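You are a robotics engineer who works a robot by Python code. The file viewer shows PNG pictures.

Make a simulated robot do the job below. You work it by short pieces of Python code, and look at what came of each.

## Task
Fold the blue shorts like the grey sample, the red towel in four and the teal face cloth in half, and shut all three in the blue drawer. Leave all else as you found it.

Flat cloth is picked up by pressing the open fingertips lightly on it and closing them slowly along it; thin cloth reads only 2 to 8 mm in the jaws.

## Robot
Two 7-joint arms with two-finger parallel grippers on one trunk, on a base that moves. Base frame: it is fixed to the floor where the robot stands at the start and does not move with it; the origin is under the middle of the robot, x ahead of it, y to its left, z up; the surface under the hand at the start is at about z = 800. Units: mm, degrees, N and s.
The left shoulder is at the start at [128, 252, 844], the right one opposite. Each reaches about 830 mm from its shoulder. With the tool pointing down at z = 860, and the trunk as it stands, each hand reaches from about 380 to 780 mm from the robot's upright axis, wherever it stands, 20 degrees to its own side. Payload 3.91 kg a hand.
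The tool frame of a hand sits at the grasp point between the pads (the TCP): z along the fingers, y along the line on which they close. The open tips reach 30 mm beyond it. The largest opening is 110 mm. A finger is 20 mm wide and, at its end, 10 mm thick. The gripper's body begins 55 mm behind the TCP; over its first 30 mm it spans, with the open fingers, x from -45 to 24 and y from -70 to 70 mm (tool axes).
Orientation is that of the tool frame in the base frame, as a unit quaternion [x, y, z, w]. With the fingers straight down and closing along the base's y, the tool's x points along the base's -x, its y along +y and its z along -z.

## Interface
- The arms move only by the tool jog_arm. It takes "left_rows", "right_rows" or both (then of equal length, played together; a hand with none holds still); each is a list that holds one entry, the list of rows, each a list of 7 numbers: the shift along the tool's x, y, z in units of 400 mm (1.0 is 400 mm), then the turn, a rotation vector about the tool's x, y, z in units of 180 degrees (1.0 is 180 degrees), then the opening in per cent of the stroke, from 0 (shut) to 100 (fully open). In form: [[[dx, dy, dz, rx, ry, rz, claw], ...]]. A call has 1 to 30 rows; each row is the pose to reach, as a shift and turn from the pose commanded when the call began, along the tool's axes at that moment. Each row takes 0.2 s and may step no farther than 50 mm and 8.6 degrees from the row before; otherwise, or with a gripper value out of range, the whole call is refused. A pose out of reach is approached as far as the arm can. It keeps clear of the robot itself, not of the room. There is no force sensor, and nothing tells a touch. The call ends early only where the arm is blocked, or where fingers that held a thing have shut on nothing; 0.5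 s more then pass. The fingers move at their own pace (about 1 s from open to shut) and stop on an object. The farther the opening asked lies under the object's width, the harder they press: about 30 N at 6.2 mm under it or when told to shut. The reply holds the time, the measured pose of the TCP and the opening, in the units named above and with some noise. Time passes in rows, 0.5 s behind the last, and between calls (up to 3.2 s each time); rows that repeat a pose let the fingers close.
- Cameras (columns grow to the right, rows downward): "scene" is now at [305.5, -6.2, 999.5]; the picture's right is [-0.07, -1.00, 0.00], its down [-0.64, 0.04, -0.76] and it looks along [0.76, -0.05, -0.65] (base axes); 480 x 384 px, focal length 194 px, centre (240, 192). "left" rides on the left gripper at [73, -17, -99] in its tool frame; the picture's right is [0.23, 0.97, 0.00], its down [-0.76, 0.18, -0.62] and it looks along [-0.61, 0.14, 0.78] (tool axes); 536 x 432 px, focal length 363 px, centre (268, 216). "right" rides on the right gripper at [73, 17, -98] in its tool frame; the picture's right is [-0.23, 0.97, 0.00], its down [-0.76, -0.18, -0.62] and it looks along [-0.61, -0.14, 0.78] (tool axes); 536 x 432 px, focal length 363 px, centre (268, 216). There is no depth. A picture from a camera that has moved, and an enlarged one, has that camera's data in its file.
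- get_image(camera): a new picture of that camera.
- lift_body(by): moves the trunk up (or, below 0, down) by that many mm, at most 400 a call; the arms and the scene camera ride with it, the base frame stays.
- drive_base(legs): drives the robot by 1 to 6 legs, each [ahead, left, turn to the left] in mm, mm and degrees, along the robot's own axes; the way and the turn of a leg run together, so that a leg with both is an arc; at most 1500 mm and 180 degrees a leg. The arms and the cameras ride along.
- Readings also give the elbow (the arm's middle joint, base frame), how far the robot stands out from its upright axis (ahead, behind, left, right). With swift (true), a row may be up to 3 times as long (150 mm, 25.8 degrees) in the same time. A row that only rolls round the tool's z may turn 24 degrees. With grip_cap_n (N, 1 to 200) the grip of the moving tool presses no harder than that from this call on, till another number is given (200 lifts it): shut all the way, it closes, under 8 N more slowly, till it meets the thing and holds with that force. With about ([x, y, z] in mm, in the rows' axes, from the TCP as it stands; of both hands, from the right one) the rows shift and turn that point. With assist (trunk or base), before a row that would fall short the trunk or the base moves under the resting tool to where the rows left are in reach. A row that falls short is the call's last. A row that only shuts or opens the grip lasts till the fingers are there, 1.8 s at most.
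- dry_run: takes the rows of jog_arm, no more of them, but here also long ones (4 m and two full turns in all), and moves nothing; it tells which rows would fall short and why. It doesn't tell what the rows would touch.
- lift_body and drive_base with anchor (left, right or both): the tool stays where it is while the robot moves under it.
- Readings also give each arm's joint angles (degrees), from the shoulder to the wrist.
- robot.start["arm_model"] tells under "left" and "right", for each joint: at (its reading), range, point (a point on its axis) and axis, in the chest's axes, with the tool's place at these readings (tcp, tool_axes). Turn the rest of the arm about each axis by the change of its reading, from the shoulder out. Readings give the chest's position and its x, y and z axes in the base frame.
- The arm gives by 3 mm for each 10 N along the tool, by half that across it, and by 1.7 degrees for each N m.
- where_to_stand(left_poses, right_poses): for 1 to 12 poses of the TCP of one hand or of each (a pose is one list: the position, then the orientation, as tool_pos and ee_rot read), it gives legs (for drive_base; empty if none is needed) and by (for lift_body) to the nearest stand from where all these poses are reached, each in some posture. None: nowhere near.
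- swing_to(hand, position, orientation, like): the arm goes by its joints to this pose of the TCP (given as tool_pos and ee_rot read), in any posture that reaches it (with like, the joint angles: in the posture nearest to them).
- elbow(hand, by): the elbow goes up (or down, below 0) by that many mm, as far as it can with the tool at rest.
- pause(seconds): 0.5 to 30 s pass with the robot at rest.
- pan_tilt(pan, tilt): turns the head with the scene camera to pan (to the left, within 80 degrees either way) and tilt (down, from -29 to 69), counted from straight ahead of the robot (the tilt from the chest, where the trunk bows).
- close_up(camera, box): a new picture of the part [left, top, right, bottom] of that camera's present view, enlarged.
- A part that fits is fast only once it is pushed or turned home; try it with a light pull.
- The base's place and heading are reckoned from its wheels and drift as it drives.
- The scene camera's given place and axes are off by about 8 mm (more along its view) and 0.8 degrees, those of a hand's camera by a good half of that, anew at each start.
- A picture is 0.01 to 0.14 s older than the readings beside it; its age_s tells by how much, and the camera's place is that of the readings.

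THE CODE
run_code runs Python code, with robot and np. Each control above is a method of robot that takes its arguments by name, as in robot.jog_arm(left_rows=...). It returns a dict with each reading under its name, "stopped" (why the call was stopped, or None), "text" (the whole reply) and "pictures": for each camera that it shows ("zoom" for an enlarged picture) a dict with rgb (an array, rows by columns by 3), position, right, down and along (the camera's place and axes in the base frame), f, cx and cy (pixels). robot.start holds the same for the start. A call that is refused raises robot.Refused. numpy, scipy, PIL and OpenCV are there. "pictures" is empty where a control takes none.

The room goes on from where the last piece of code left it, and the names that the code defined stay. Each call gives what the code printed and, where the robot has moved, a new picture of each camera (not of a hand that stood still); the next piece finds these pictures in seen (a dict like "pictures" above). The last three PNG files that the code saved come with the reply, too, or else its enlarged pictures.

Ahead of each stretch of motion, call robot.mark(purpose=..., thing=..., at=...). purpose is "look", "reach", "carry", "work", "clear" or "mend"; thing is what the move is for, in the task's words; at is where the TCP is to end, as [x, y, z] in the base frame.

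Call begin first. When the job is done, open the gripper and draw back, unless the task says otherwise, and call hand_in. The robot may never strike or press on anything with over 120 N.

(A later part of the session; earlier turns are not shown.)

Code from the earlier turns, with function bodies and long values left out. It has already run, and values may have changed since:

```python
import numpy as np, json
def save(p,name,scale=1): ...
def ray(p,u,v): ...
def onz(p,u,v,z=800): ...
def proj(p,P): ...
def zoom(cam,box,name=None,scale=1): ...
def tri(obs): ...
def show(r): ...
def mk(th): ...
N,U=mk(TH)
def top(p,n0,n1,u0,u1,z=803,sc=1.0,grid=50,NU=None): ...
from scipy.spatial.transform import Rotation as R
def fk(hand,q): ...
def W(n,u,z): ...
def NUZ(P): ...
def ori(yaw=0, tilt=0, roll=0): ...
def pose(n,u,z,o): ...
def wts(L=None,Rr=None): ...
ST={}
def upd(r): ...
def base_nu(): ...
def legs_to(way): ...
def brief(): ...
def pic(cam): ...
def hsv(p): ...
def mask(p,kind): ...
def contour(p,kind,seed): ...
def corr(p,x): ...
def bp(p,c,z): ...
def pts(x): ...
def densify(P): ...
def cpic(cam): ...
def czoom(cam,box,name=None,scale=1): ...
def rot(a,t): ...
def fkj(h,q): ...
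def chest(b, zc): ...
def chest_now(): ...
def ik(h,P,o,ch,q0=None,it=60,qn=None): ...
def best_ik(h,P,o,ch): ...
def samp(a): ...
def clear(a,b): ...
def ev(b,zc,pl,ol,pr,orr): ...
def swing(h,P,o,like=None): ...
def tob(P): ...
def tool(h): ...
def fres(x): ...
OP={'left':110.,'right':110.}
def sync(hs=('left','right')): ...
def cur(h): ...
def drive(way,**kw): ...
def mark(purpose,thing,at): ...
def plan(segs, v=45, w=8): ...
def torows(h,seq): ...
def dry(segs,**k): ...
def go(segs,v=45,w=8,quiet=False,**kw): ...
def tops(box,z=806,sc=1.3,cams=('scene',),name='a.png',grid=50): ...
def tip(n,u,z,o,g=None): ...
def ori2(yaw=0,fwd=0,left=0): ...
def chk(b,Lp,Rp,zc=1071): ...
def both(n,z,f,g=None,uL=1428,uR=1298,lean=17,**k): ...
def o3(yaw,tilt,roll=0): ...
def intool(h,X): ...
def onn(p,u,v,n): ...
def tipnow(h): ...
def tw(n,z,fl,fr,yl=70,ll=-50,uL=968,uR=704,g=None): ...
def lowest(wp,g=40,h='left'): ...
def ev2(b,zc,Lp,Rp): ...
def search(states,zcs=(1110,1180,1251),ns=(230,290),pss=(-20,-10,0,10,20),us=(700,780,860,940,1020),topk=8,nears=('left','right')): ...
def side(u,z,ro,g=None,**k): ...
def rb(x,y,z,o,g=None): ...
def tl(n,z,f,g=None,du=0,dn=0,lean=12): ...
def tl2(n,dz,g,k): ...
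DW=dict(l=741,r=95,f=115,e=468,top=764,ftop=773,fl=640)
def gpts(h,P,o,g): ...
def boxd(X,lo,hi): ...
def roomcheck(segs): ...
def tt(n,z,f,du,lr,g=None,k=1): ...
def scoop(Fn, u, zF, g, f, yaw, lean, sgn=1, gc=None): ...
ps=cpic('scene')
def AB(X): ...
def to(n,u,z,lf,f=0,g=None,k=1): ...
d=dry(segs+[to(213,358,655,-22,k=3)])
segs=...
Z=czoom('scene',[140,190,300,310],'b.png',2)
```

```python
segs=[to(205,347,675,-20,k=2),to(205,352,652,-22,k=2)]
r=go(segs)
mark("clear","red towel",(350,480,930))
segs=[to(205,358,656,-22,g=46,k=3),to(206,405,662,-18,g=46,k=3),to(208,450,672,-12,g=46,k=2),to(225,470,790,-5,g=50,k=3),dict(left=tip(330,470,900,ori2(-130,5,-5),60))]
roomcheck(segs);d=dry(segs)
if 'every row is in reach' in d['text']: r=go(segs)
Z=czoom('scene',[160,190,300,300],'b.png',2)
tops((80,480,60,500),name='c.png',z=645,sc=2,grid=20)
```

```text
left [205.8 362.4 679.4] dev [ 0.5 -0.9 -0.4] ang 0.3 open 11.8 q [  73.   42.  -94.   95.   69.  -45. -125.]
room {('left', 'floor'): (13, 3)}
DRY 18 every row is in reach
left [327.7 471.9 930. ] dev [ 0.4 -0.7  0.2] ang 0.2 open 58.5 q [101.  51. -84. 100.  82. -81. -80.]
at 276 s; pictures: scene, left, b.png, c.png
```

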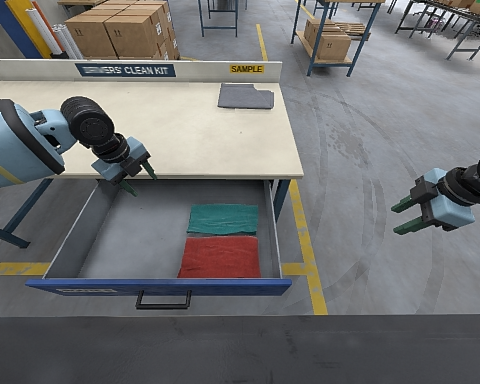

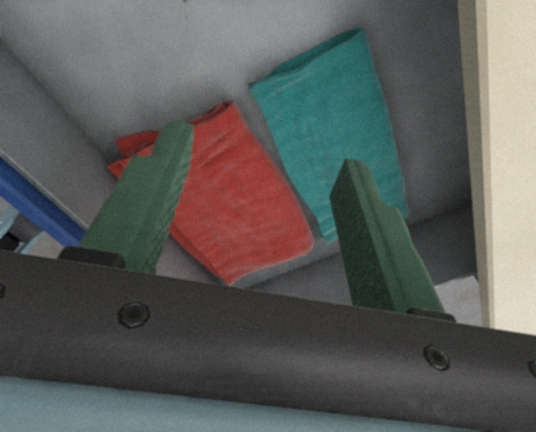

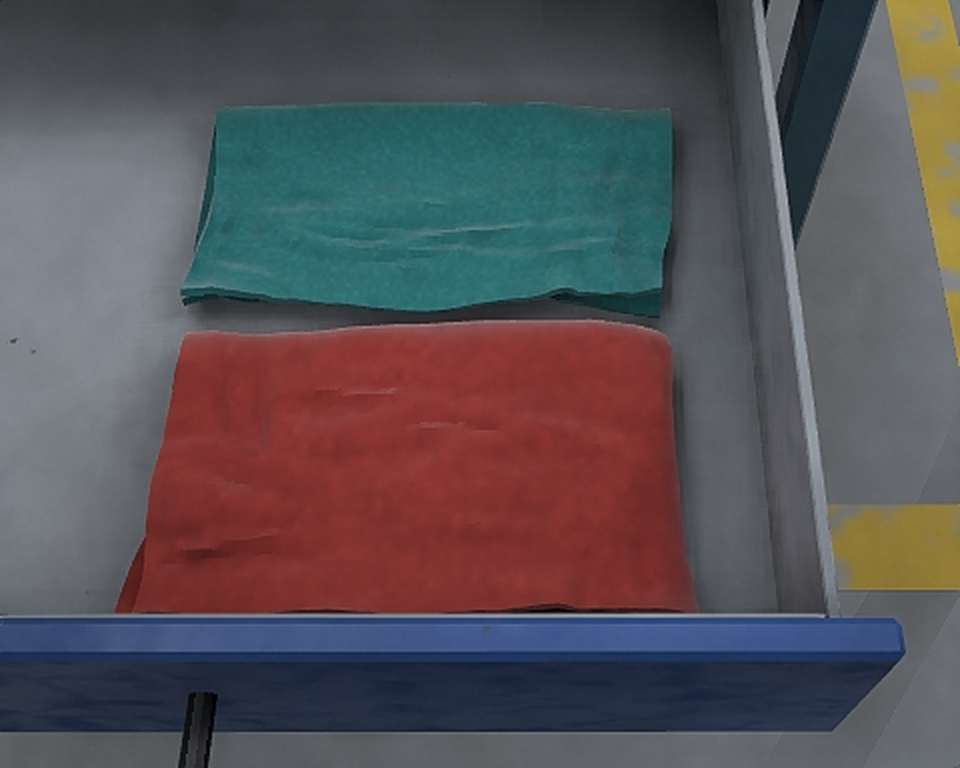

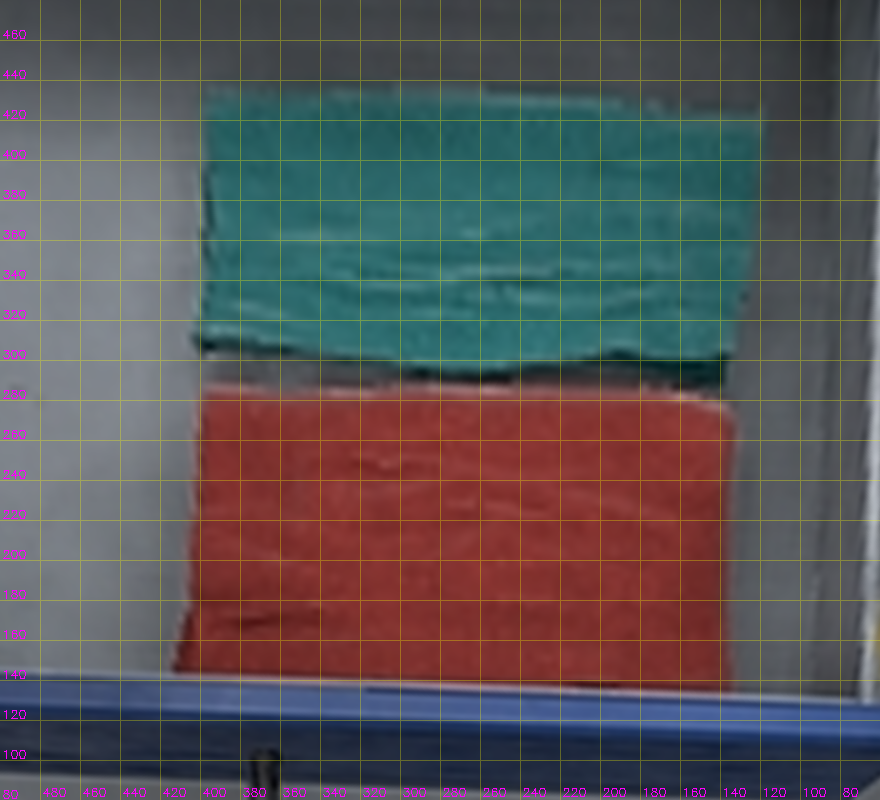

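```python
ZL=czoom('left',[90,70,330,300],'a.png',1.7)
mark("reach","blue shorts, folded",(775,1408,920))
segs=[dict(left=rb(480,110,895,ori2(-90,-5,-10),58),right=rb(480,-110,895,ori2(90,-5,10),58))]
d=dry(segs)
if 'every row is in reach' in d['text']:
    r=go(segs)
    r=drive([(-170,1020,0),(200,1405,0)]);brief()
tops((450,900,1200,1650),name='c.png',z=812,sc=2,cams=('scene',),grid=20)
```

```text
DRY 7 every row is in reach
left [283.3 319.6 923.8] dev [-0.3 -1.7 -0.6] ang 0.2 open 58.5 q [ 98.  33. -82.  98.  87. -85. -26.]
right [276.8  90.5 923.9] dev [ 0.5 -0.5 -0.5] ang 0.4 open 56.2 q [  81.   28.  -58.   98.   73. -102.  -29.]
t 289.1 base [ 193.  1407.    -0.2] out [560.0, 280.0, 480.0, 460.0] chest [ 226. 1407. 1184.] bow 22.6 travel [-436.0, 78.0]
  left [ 677.6 1517.7  924.6] open 58.5 q [98.5, 33.1, -82.2, 98.0, 87.2, -84.8, -25.7] elb [ 535. 1815. 1108.]
  right [ 676.8 1287.9  924.4] open 56.2 q [80.7, 28.1, -57.5, 98.1, 73.0, -102.1, -29.1] elb [ 512. 1021. 1028.]
at 289 s; pictures: scene, right, left, a.png, c.png
```

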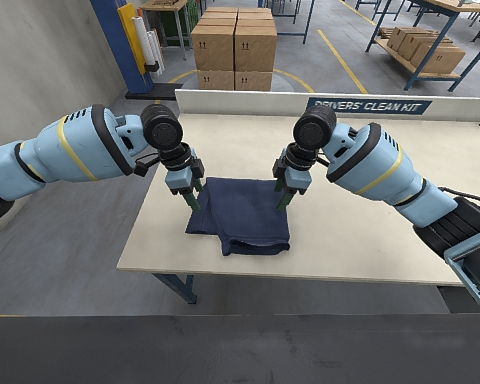

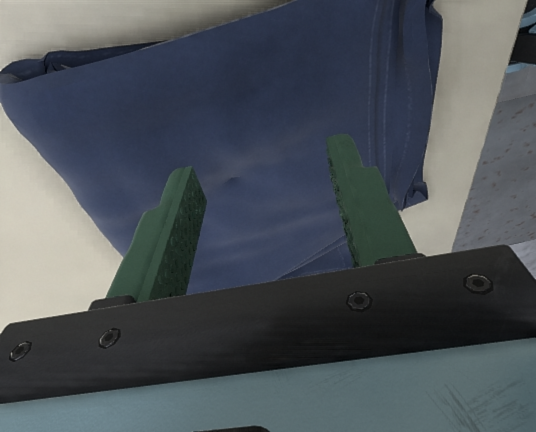

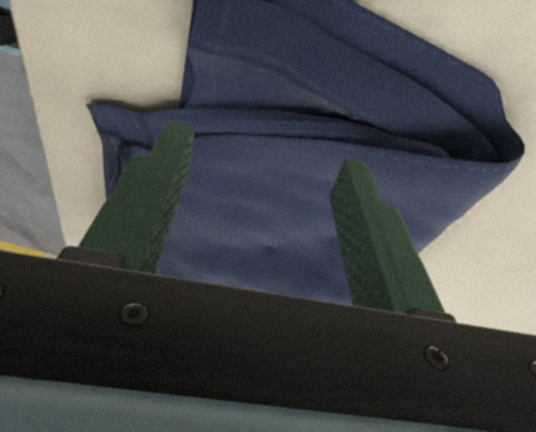

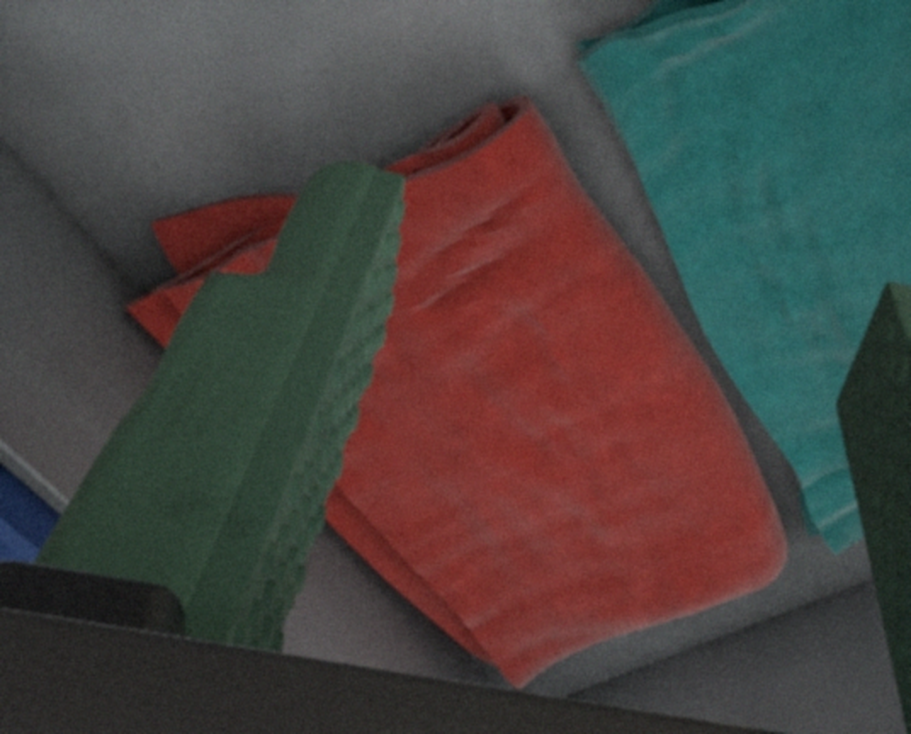

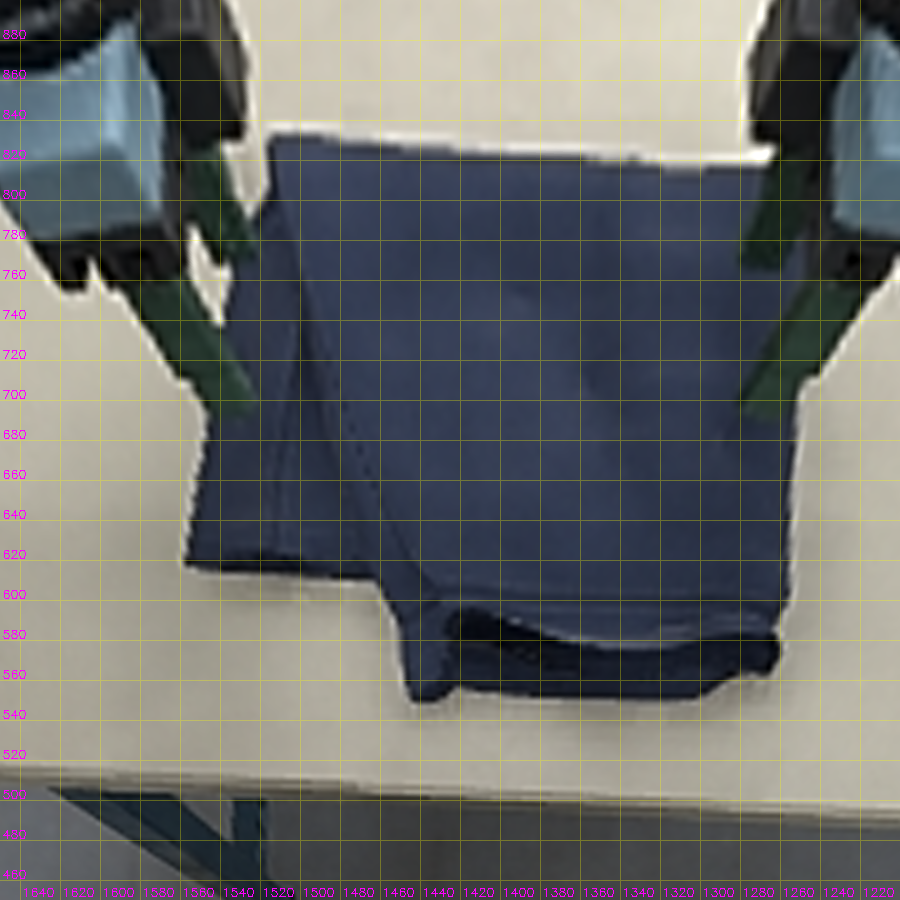

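```python
pl=cpic('left');pr=cpic('right');ps=cpic('scene')
for z_ in(808,815): print(z_,NUZ(onz(pl,524,148,z_)).round(),NUZ(onz(pl,440,235,z_)).round(),NUZ(onz(pr,0,75,z_)).round(),NUZ(onz(pr,100,228,z_)).round())
mark("reach","blue shorts, folded",(790,1378,885))
r=drive([(268,1380,-3)]);brief()
Y3=R.from_euler('z',-3.2,degrees=True)
def sh(n,z,f,g=None,lean=8,k=1,uL=1478,uR=1278): return dict(left=tip(n+5.5,uL,z,Y3*ori2(-90,f,-lean),g),right=tip(n-5.5,uR,z,Y3*ori2(90,f,lean),g),n=k)
segs=[sh(790,862,-9,60)]
d=dry(segs+[sh(775,805,-20,60)])
if 'every row is in reach' in d['text'] and not r['stopped']: r=go(segs)
tops((720,880,1200,1560),name='c.png',z=812,sc=2,cams=('left','right'),grid=20)
```

```text
808 [ 826. 1505.  808.] [ 825. 1418.  808.] [ 801. 1252.  808.] [ 819. 1377.  808.]
815 [ 821. 1509.  815.] [ 820. 1424.  815.] [ 796. 1250.  815.] [ 814. 1371.  815.]
t 290.5 base [ 264.5 1383.    -3.2] out [560.0, 280.0, 480.0, 460.0] chest [ 303. 1379. 1184.] bow 22.7 travel [-436.0, 78.0]
  left [ 758.3 1467.3  923.8] open 58.5 q [98.5, 33.1, -82.2, 98.0, 87.2, -84.8, -25.7] elb [ 629. 1771. 1108.]
  right [ 746.5 1237.8  923.7] open 56.2 q [80.7, 28.1, -57.5, 98.1, 73.0, -102.1, -29.1] elb [ 566.  979. 1028.]
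DRY 4 every row is in reach
left [ 799.3 1482.3  892.4] dev [-1.1  0.3  1.1] ang 0.3 open 58.5 q [ 97.  29. -83.  83.  89. -86. -37.]
right [ 787.8 1274.1  892.3] dev [-1.1  0.6  1. ] ang 0.2 open 60.0 q [  84.   17.  -61.   79.   71. -101.  -36.]
at 291 s; pictures: scene, right, left, c.png
```

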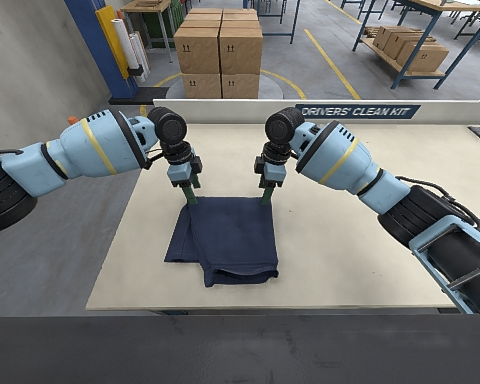

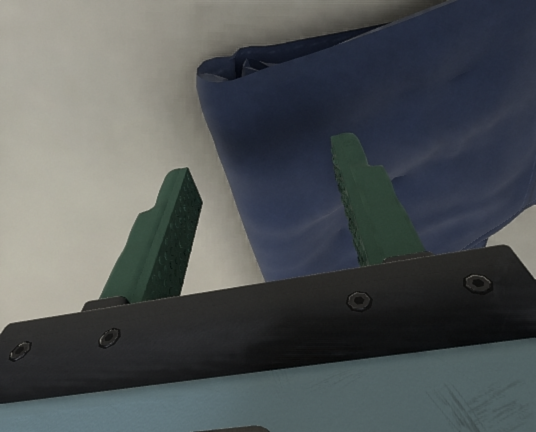

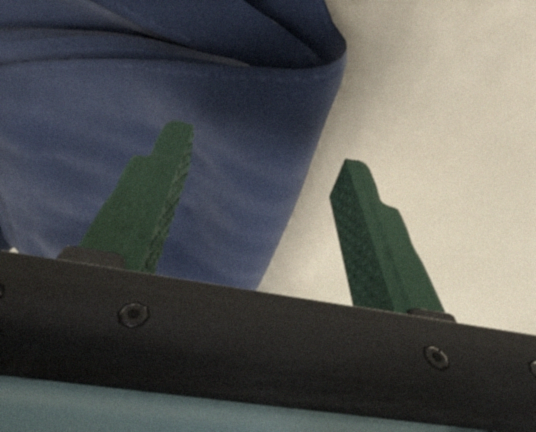

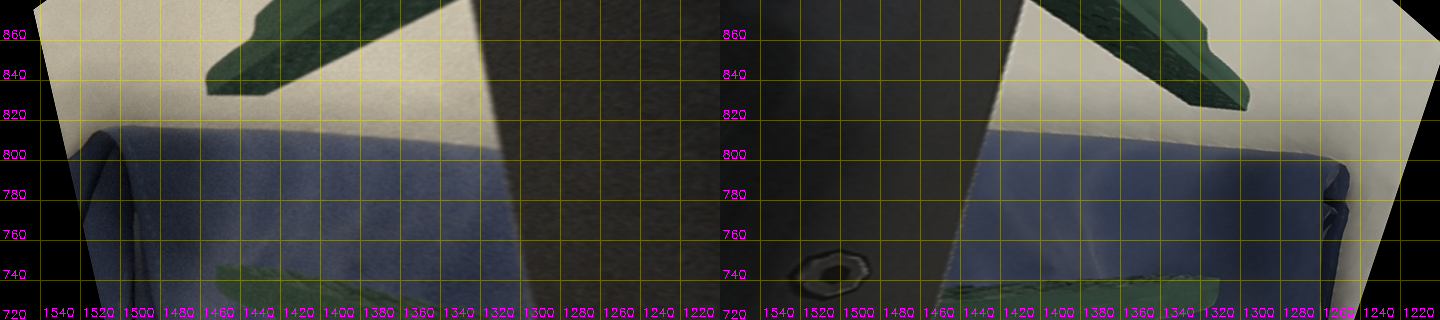

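```python
def sc2(zl,zr,g,f,gc=None,k=1):
    a=np.radians(f);gg=g if gc is None else gc
    return dict(left=tip(765+g/2*np.cos(a),1479,zl-g/2*np.sin(a),Y3*ori2(-90,-f,-8),gg),right=tip(753+g/2*np.cos(a),1279,zr-g/2*np.sin(a),Y3*ori2(90,-f,8),gg),n=k)
mark("carry","blue shorts, into the blue drawer",(370,575,685))
r=go([sc2(835,835,57,9,k=1),sc2(809,809,57,9,k=3)])
dl=(NUZ(ST['left_tool_pos'])-cur('left'))[2];dr=(NUZ(ST['right_tool_pos'])-cur('right'))[2]
zl=809+max(dl,-1)-3.3;zr_=809+max(dr,-1)-3.3;print(zl,zr_)
segs=[sc2(zl,zr_,g,np.degrees(np.arcsin(10/(g+10)))) for g in(52,47,42,37,32,27,22)]+[sc2(zl,zr_,19,19,gc=g) for g in(15,8,0,0)]
r=go(segs)
```

```text
left [ 797.3 1483.   835.2] dev [-0.8  0.1  1.3] ang 0.4 open 58.5 q [ 92.  27. -84.  79.  85. -82. -39.]
right [ 784.7 1274.7  835. ] dev [-0.9  0.1  1.1] ang 0.3 open 57.4 q [ 79.  17. -63.  75.  67. -95. -39.]
807.0160954868553 806.8160954868553
STOPPED stopped in row 8 (left hand): the held thing left the tool; the commanded pose is now the measured one
  > ['stopped in row 8 (left hand): the held thing left the tool; the commanded pose is now the measured one']
left [ 783.7 1481.8  834.5] dev [0. 0. 0.] ang 0.0 open 16.0 q [ 92.  24. -85.  72.  93. -88. -42.]
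right [ 772.5 1275.4  836. ] dev [0. 0. 0.] ang 0.0 open 16.3 q [  80.   14.  -62.   69.   73. -101.  -40.]
at 295 s; pictures: scene, right, left
```

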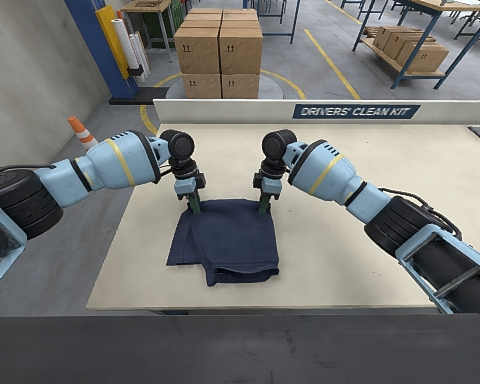

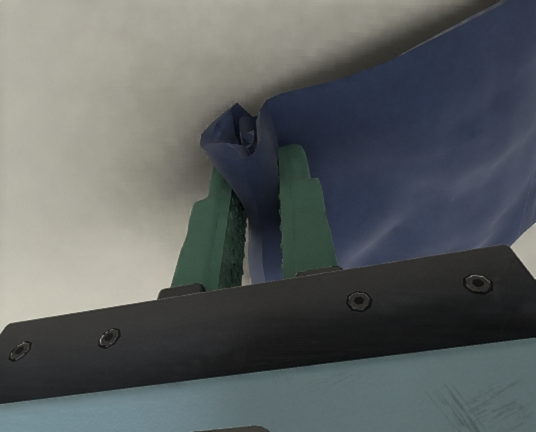

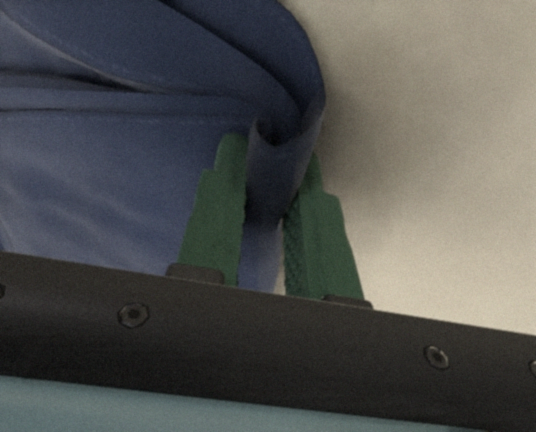

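```python
OP['left']=OP['right']=16.
r=go([dict(left=(None,None,0),right=(None,None,0),n=3),dict(left=(None,None,0),right=(None,None,0),n=1)])
print(tipnow('left'),tipnow('right'))
```

```text
left [ 783.9 1481.7  835.4] dev [ 0.2 -0.1  0.9] ang 0.4 open 10.6 q [ 92.  24. -85.  72.  93. -88. -42.]
right [ 772.  1275.7  837.9] dev [-0.5  0.3  1.9] ang 0.4 open 11.0 q [  80.   14.  -62.   69.   74. -101.  -41.]
[ 773.73673142 1478.207518    806.43731168] [ 763.13578568 1280.23524796  807.92257311]
at 297 s; pictures: scene, right, left
```

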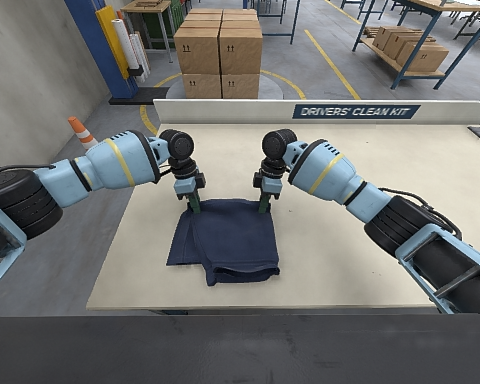

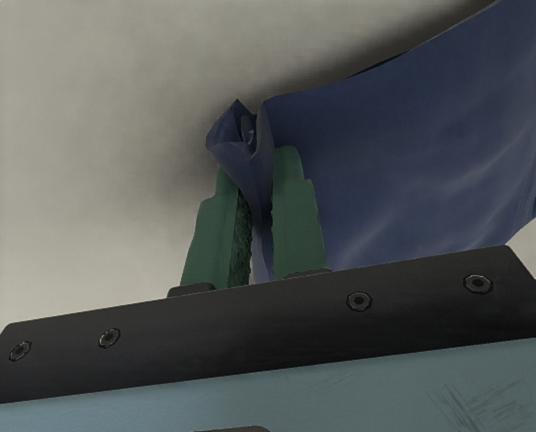

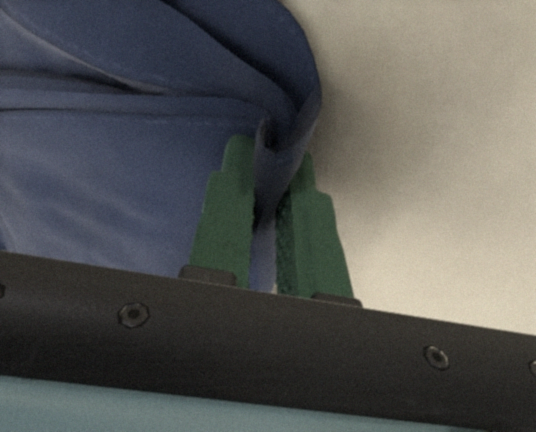

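```python
def sh(n,z,f,g=None,lean=8,k=1,uL=1478.5,uR=1279.5): return dict(left=tip(n+5.5,uL,z,Y3*ori2(-90,f,-lean),g),right=tip(n-5.5,uR,z,Y3*ori2(90,f,lean),g),n=k)
r=go([sh(768,830,-16,k=2),sh(760,890,-10,k=2)])
if min(ST['left_opening'],ST['right_opening'])>7:
    segs=[sh(745,980,4,k=3),sh(740,1065,18,k=3)]
    d=dry(segs)
    if 'every row is in reach' in d['text']: r=go(segs)
Z=czoom('scene',[140,90,340,250],'a.png',2)
```

```text
left [ 770.7 1482.8  918.3] dev [-0.2  0.4 -1. ] ang 0.3 open 9.5 q [ 98.  32. -82.  91.  90. -89. -31.]
right [ 758.5 1275.1  917.9] dev [-0.9  0.  -1.4] ang 0.2 open 9.9 q [  85.   21.  -62.   88.   76. -102.  -29.]
DRY 6 every row is in reach
left [ 736.5 1484.  1092.5] dev [-0.1  0.8 -0.8] ang 0.4 open 8.0 q [114.  40. -74. 119.  83. -93. -13.]
right [ 724.7 1275.8 1092. ] dev [-0.4 -0.  -1.3] ang 0.2 open 9.5 q [ 107.   29.  -66.  116.   77. -101.  -10.]
at 303 s; pictures: scene, right, left, a.png
```

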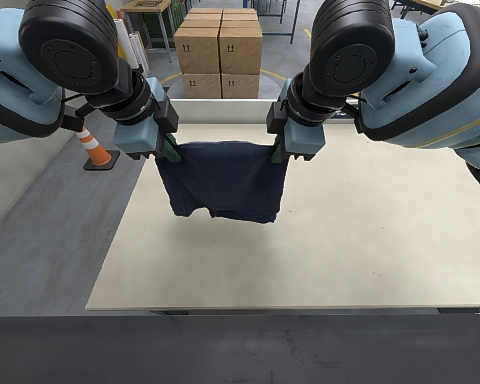

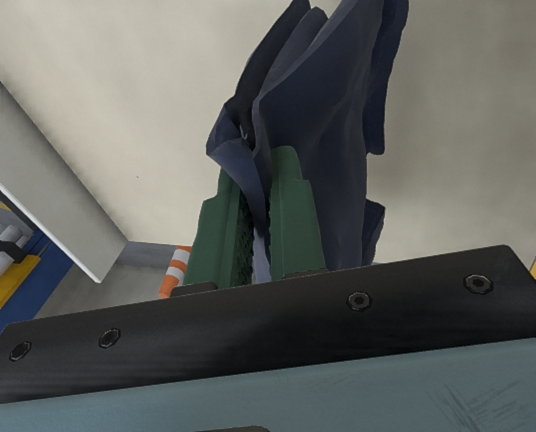

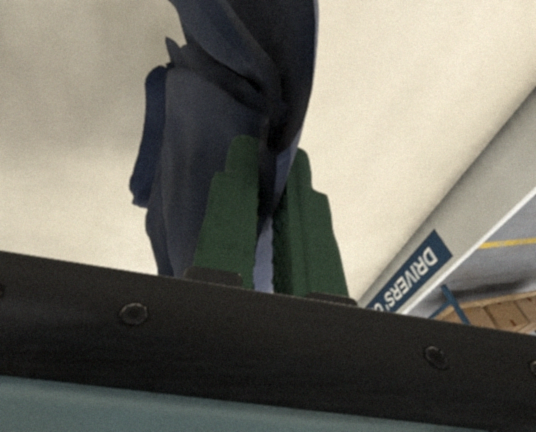

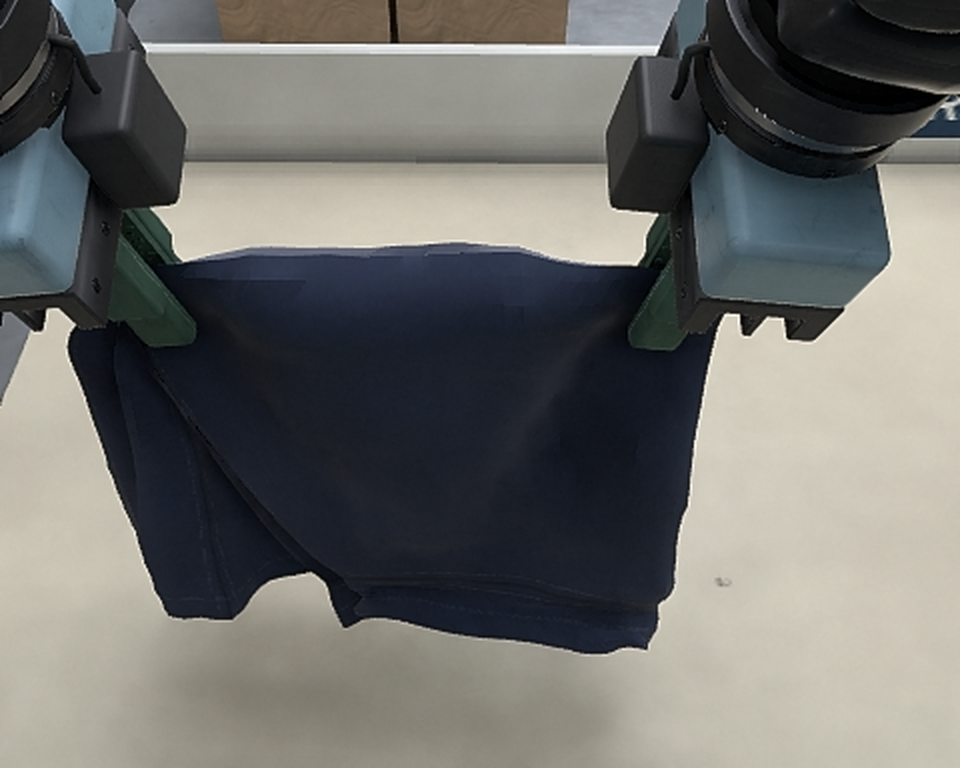

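```python
r=drive([(-170,1120,-3),(-200,565,-3)]);brief();print(tipnow('left'),tipnow('right'))
Z=czoom('scene',[100,120,420,330],'a.png',2.2)
```

```text
t 314.3 base [-195.3  569.9   -4. ] out [500.0, 280.0, 510.0, 460.0] chest [-161.  566. 1184.] bow 22.6 travel [-436.0, 78.0]
  left [ 275.1  663.4 1092.2] open 8.0 q [114.0, 39.8, -74.0, 119.2, 83.0, -92.4, -13.1] elb [ 161.  988. 1191.]
  right [ 260.2  455.3 1091.4] open 9.5 q [106.7, 29.4, -66.1, 115.9, 77.2, -100.8, -9.7] elb [ 133.  154. 1157.]
[ 284.0591669   658.40079643 1063.9956946 ] [ 269.56347466  458.92445172 1063.146227  ]
at 315 s; pictures: scene, right, left, a.png
```

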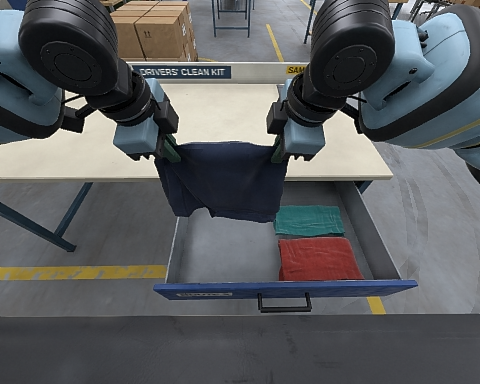

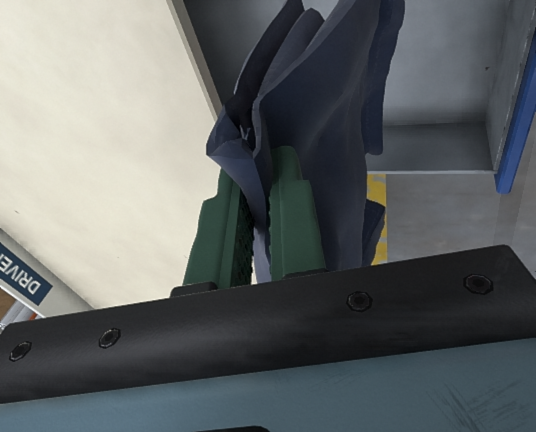

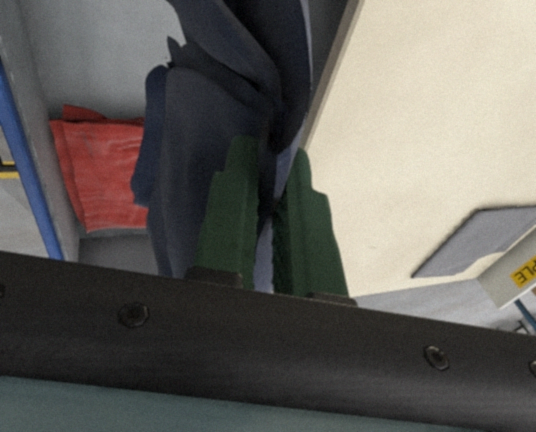

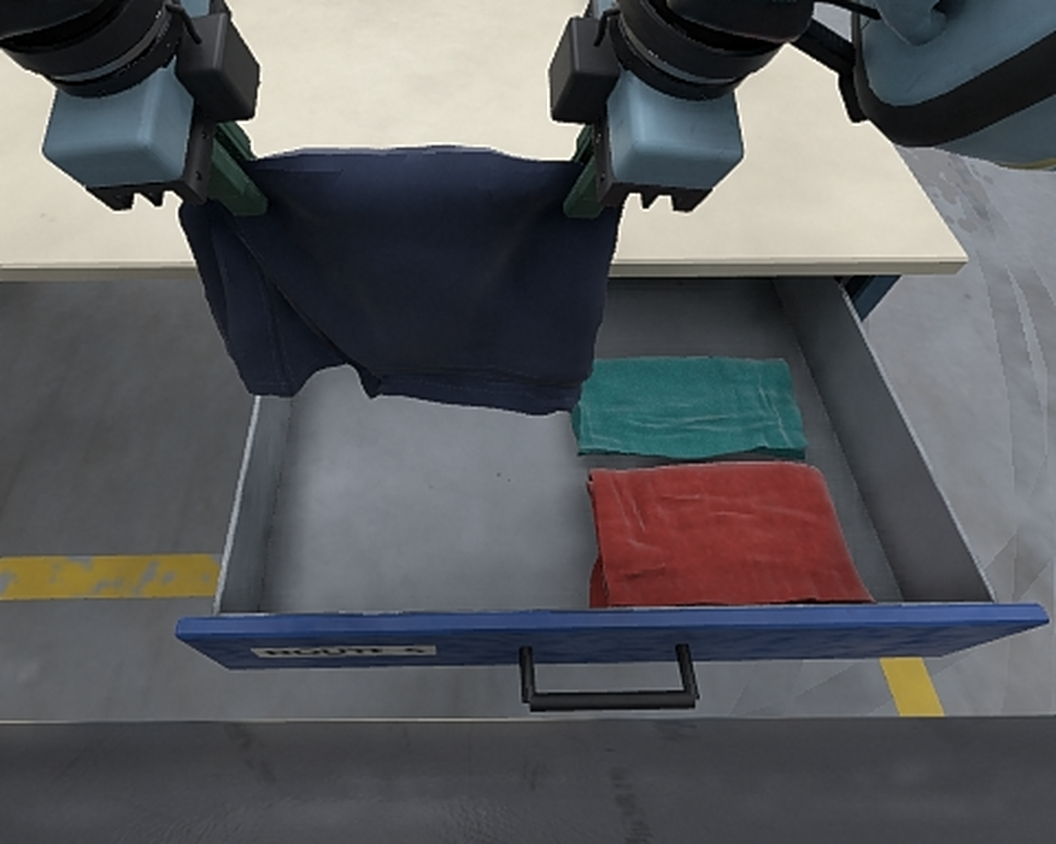

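```python
pl=cpic('left');pr=cpic('right');k=2.2
for nm,(u_,v_,z_) in dict(wLtopF=(216,612,764),wLtopB=(257,400,764),flLF=(260,608,631),flLB=(291,402,631),frontL=(222,614,773),frontR=(985,604,773),edgeL=(2,263,800),edgeR=(965,260,800),teal=(578,455,634),towel=(589,472,645),towel2=(589,600,636)).items(): print(nm,NUZ(onz(Z,u_/k,v_/k,z_)).round())
print('r cam wall',NUZ(onz(pr,385,173,764)).round(),NUZ(onz(pr,490,173,764)).round(),'floor corner',NUZ(onz(pr,486,122,631)).round())
for nm,ob in dict(waistL=[(Z,371/k,397/k),(pl,163,66)],waistR=[(Z,545/k,414/k),(pl,135,203)],waistL2=[(Z,371/k,397/k),(pr,383,153)],hemL=[(Z,250/k,395/k),(pr,384,207)]).items():
    X,e=tri(ob);print(nm,NUZ(X).round(),e)
for u_,v_ in((180,210),(250,395),(622,208),(575,405)): print(NUZ(onn(Z,u_/k,v_/k,280)).round())
```

```text
wLtopF [119. 743. 764.]
wLtopB [317. 733. 764.]
flLF [152. 743. 631.]
flLB [390. 732. 631.]
frontL [115. 735. 773.]
frontR [ 77. 113. 773.]
edgeL [ 491. 1023.  800.]
edgeR [420. -48. 800.]
teal [293. 390. 634.]
towel [267. 384. 645.]
towel2 [134. 408. 636.]
r cam wall [255. 725. 764.] [125. 733. 764.] floor corner [116. 747. 631.]
waistL [254. 603. 871.] [array([ 1.4, -2. ]), array([-4.3, -4.2])]
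waistR [218. 466. 892.] [array([ 1.2, -2.3]), array([-3.6, -2.7])]
waistL2 [244. 604. 876.] [array([0.9, 1.4]), array([-2.2,  2.2])]
hemL [255. 702. 862.] [array([2.6, 4.3]), array([-5.4,  5.5])]
[ 280.  702. 1059.]
[280. 717. 836.]
[ 280.  425. 1042.]
[280. 417. 780.]
at 315 s; pictures: none, as the robot has not moved
```

```python
SL=.063
def roomcheck(segs):
    tr=plan(segs);out={}
    for h in tr:
        for i,(P,o,g) in enumerate(tr[h]):
            X=gpts(h,P,o,g);n_=X@N;u_=X@U;Y=np.c_[n_-SL*(u_-420),u_+SL*(n_-300),X[:,2]]
            for nm,lo,hi in(('bench',(DW['e'],-50,770),(1220,1750,800)),('wallL',(DW['f'],DW['l'],620),(600,DW['l']+6,DW['top'])),('wallR',(DW['f'],DW['r']-6,620),(600,DW['r'],DW['top'])),('front',(DW['f']-16,50,615),(DW['f'],765,DW['ftop'])),('floor',(DW['f'],DW['r'],620),(600,DW['l'],DW['fl']))):
                d=boxd(Y,lo,hi)
                if d<out.get((h,nm),(45,0))[0]: out[(h,nm)]=(round(float(d)),i+1)
    print('room',out)
DW.update(l=725,r=80,f=95,e=450)
Y4=R.from_euler('z',-3.6,degrees=True)
def sd(n,z,f,g=None,k=1,ll=-2):
    uL=655-SL*(n-150)
    return dict(left=tip(n+6,uL,z,Y4*ori2(-90,f,ll),g),right=tip(n-6,uL-199,z,Y4*ori2(90,f,8),g),n=k)
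segs=[sd(215,975,8,k=3,ll=-6),sd(162,880,0,k=3,ll=-4),sd(178,842,-4,k=2),sd(228,800,-6,k=2,ll=0),sd(283,755,-4,k=2,ll=2),sd(338,712,3,k=2,ll=4),sd(378,680,11,k=2,ll=5),sd(392,658,15,k=2,ll=5)]
roomcheck(segs);d=dry(segs)
```

```text
room {('left', 'bench'): (23, 18), ('left', 'wallL'): (3, 18), ('left', 'floor'): (24, 18), ('right', 'bench'): (22, 18), ('right', 'floor'): (23, 18)}
DRY 18 every row is in reach
at 315 s; pictures: scene
```

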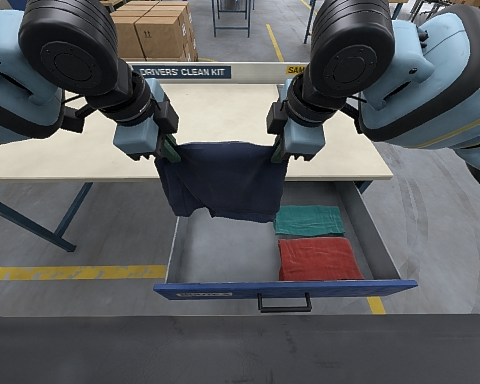

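```python
segs=[sd(215,975,8,k=3,ll=-6),sd(162,880,0,k=3,ll=-4),sd(178,842,-4,k=2),sd(228,800,-6,k=2,ll=0),sd(283,755,-4,k=2,ll=3),sd(338,712,3,k=2,ll=7),sd(378,682,11,k=2,ll=10),sd(392,662,14,k=2,ll=12)]
roomcheck(segs);d=dry(segs)
if 'every row is in reach' in d['text']: r=go(segs)
Z=czoom('scene',[160,190,310,300],'a.png',2.2)
```

```text
room {('left', 'bench'): (20, 18), ('left', 'wallL'): (18, 18), ('left', 'floor'): (27, 18), ('right', 'bench'): (19, 18), ('right', 'floor'): (27, 18)}
DRY 18 every row is in reach
left [390.4 634.  690.3] dev [-0.1  0.  -0.2] ang 0.4 open 8.0 q [ 84.   7. -99.  52.  54. -66. -28.]
right [378.1 438.6 690.5] dev [-0.4  1.6 -0.3] ang 0.4 open 9.5 q [ 77.  15. -82.  59.  56. -56. -42.]
at 319 s; pictures: scene, right, left, a.png
```

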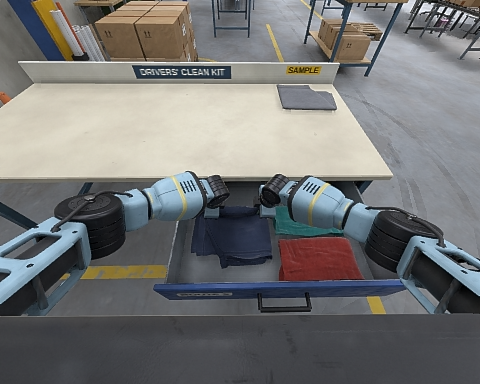

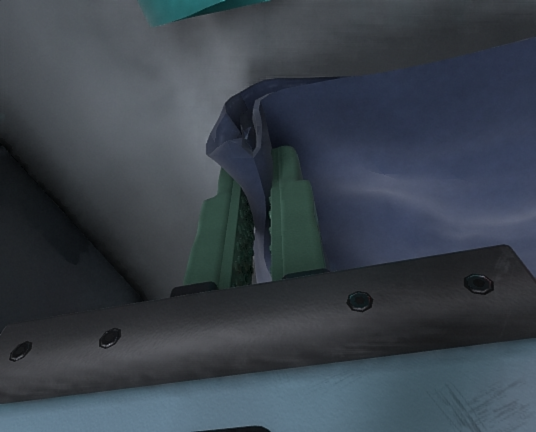

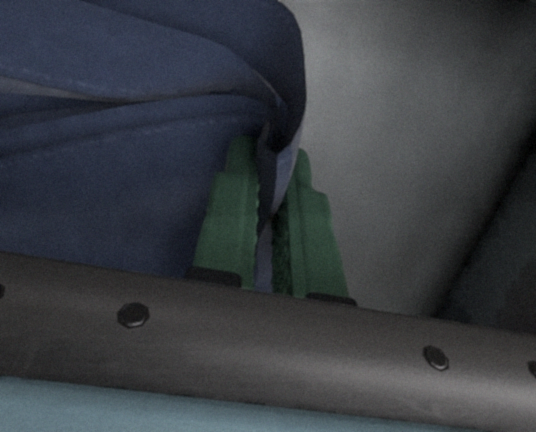

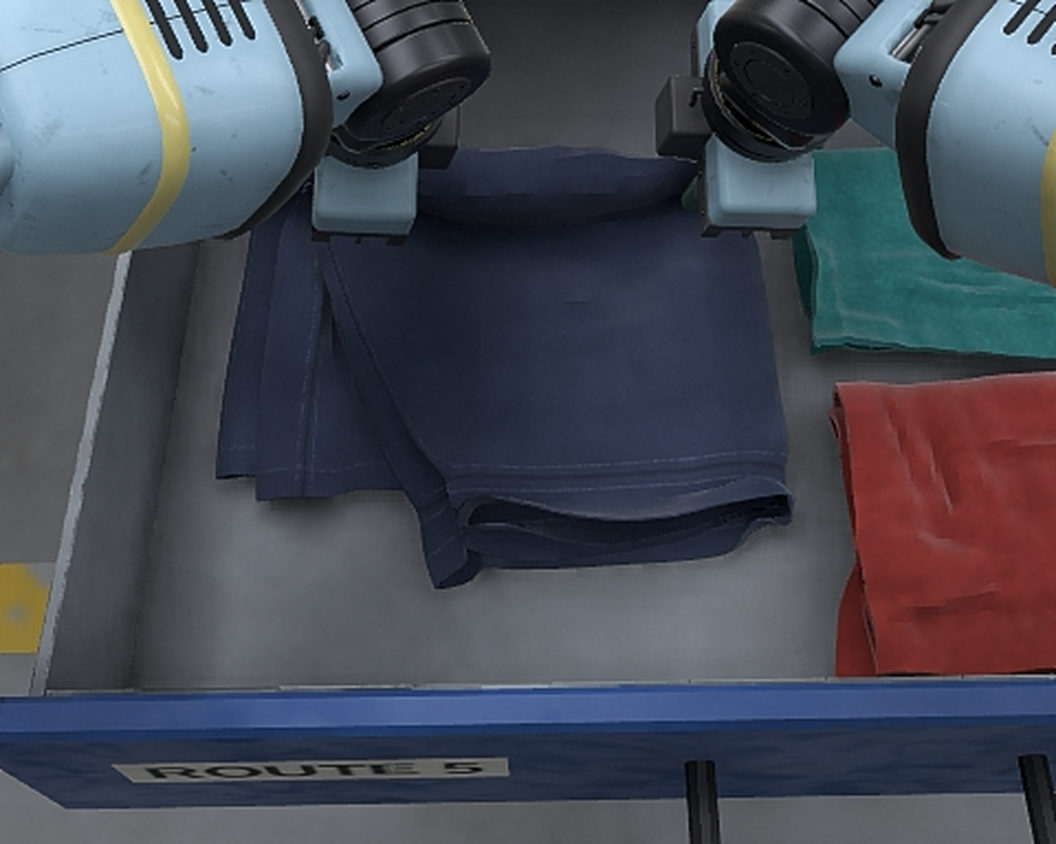

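```python
print(DW, SL, Y4)
print(brief())
from PIL import Image
for c in ('scene','left','right'):
    p=cpic(c)
    Image.fromarray(p['rgb']).resize((p['rgb'].shape[1]*2,p['rgb'].shape[0]*2),Image.LANCZOS).save(f'/tmp/n_{c}.png')
```

```text
{'l': 725, 'r': 80, 'f': 95, 'e': 450, 'top': 764, 'ftop': 773, 'fl': 631} 0.063 Rotation.from_matrix(array([[ 0.99802673,  0.06279052,  0.        ],
                            [-0.06279052,  0.99802673, -0.        ],
                            [-0.        ,  0.        ,  1.        ]]))
t 319.1 base [-195.2  570.2   -4. ] out [630.0, 280.0, 340.0, 380.0] chest [-161.  567. 1184.] bow 22.6 travel [-436.0, 78.0]
  left [390.4 634.  690.3] open 8.0 q [84.2, 6.7, -98.9, 52.3, 53.7, -66.4, -28.0] elb [ 167.  806. 1014.]
  right [378.1 438.6 690.5] open 9.5 q [76.8, 14.7, -82.4, 58.9, 55.6, -55.8, -42.4] elb [105. 239. 987.]
None
at 319 s; pictures: n_scene.png, n_left.png, n_right.png
```

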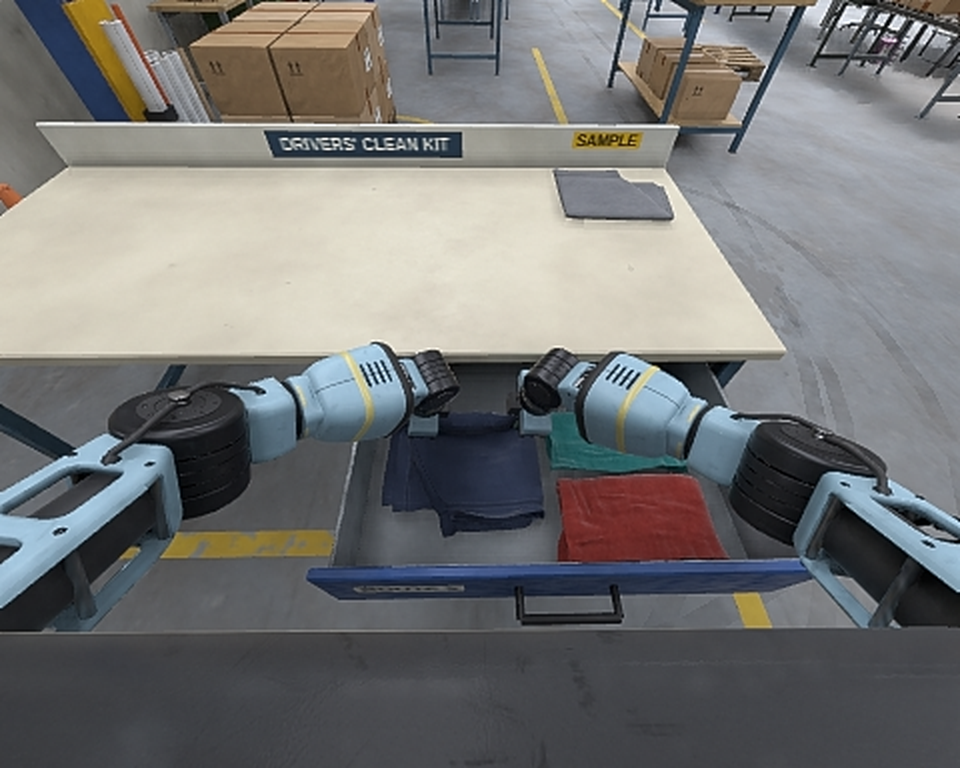

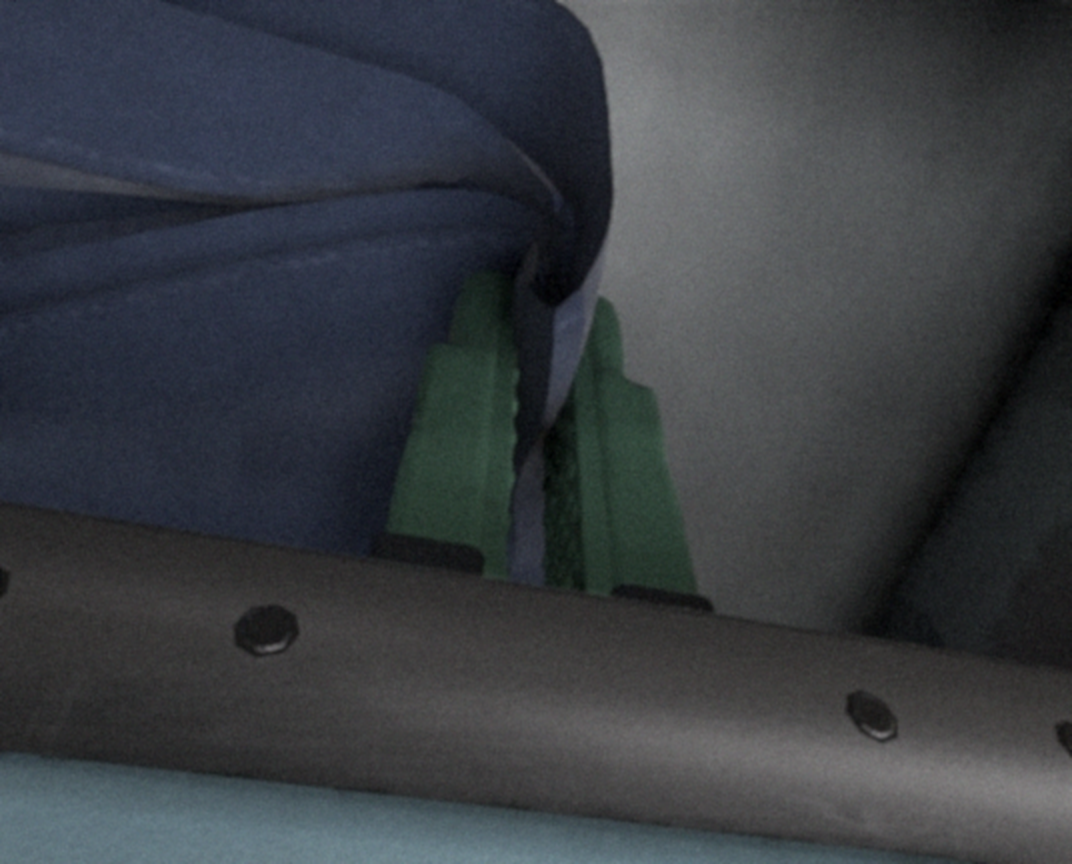

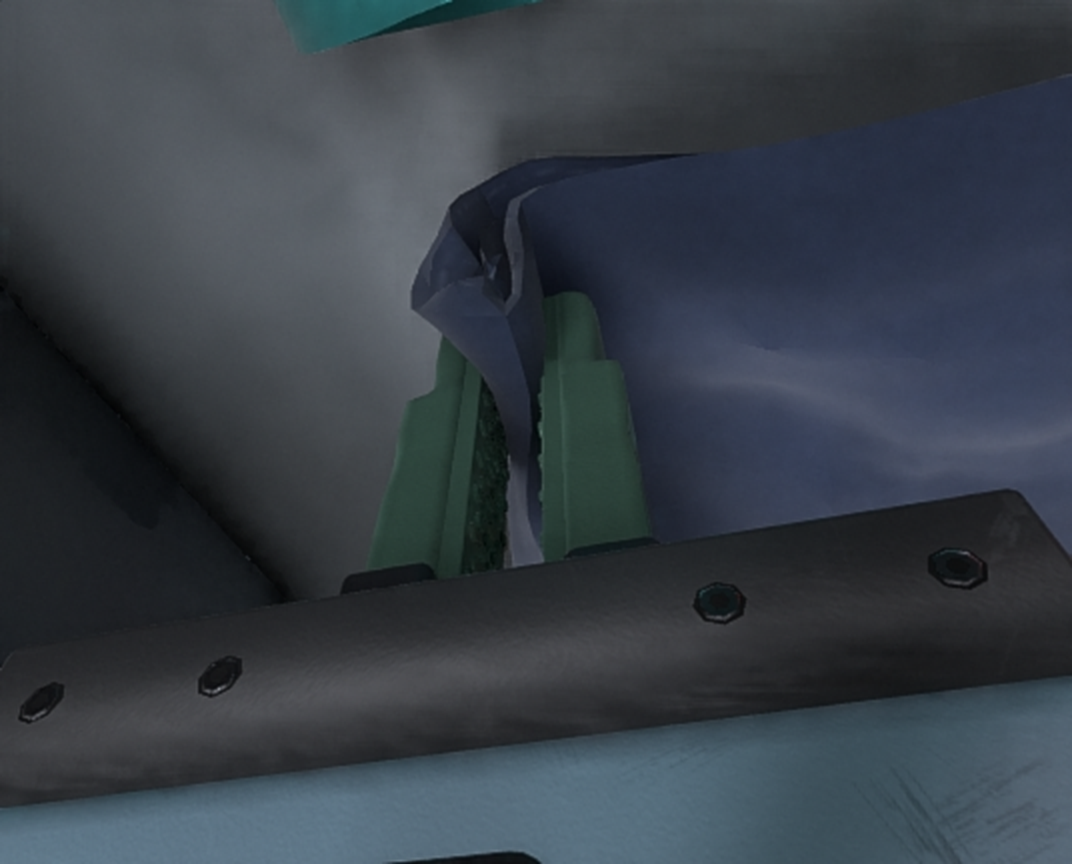

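```python
print(tipnow('left'),tipnow('right'))
for (n1,f1) in ((425,26),(435,32),(445,36)):
    segs=[sd(394,662,15,40,k=2,ll=12),sd(n1,664,f1,40,k=4,ll=11)]
    print(n1,f1); roomcheck(segs); d=dry(segs)
```

```text
[398.    639.754 662.   ] [386.    440.754 662.   ]
425 26
room {('left', 'bench'): (6, 6), ('left', 'wallL'): (4, 6), ('left', 'floor'): (18, 6), ('right', 'bench'): (5, 6), ('right', 'floor'): (19, 6)}
DRY 6 every row is in reach
435 32
room {('left', 'bench'): (6, 6), ('left', 'wallL'): (4, 6), ('left', 'floor'): (15, 6), ('right', 'bench'): (6, 6), ('right', 'floor'): (16, 6)}
DRY 6 every row is in reach
445 36
room {('left', 'bench'): (4, 6), ('left', 'wallL'): (4, 6), ('left', 'floor'): (14, 6), ('right', 'bench'): (3, 6), ('right', 'floor'): (14, 6)}
DRY 6 every row is in reach
at 319 s; pictures: scene
```

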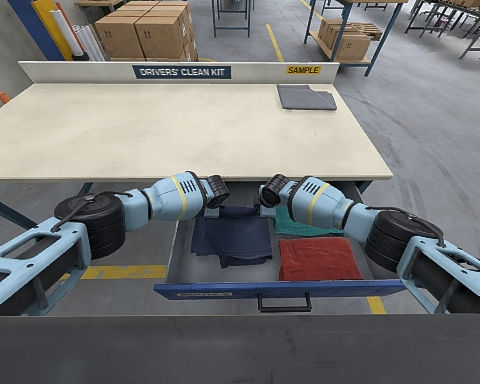

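```python
segs=[sd(398,664,19,44,k=3,ll=12),sd(432,668,35,46,k=4,ll=12)]
roomcheck(segs); d=dry(segs)
if 'every row is in reach' in d['text']:
    mark('clear','blue shorts',segs[-1]['left'][0])
    r=go(segs)
    print(brief())
```

```text
room {('left', 'bench'): (11, 7), ('left', 'wallL'): (7, 7), ('left', 'floor'): (16, 7), ('right', 'bench'): (14, 7), ('right', 'floor'): (17, 7)}
DRY 7 every row is in reach
left [420.3 632.7 691.8] dev [-0.5  0.6 -0.2] ang 0.3 open 44.1 q [  84.    8. -106.   57.   31.  -59.   -5.]
right [408.7 436.1 692.6] dev [-0.1  0.9  0.3] ang 0.3 open 46.7 q [ 73.  17. -84.  64.  26. -43. -24.]
t 321.2 base [-195.2  570.2   -4. ] out [660.0, 280.0, 350.0, 390.0] chest [-161.  567. 1184.] bow 22.6 travel [-436.0, 78.0]
  left [420.3 632.7 691.8] open 44.1 q [84.0, 8.0, -106.1, 57.3, 31.3, -59.2, -4.9] elb [ 164.  814. 1010.]
  right [408.7 436.1 692.6] open 46.7 q [73.0, 17.0, -83.6, 64.0, 26.4, -43.4, -23.9] elb [ 88. 227. 971.]
None
at 321 s; pictures: scene, right, left
```

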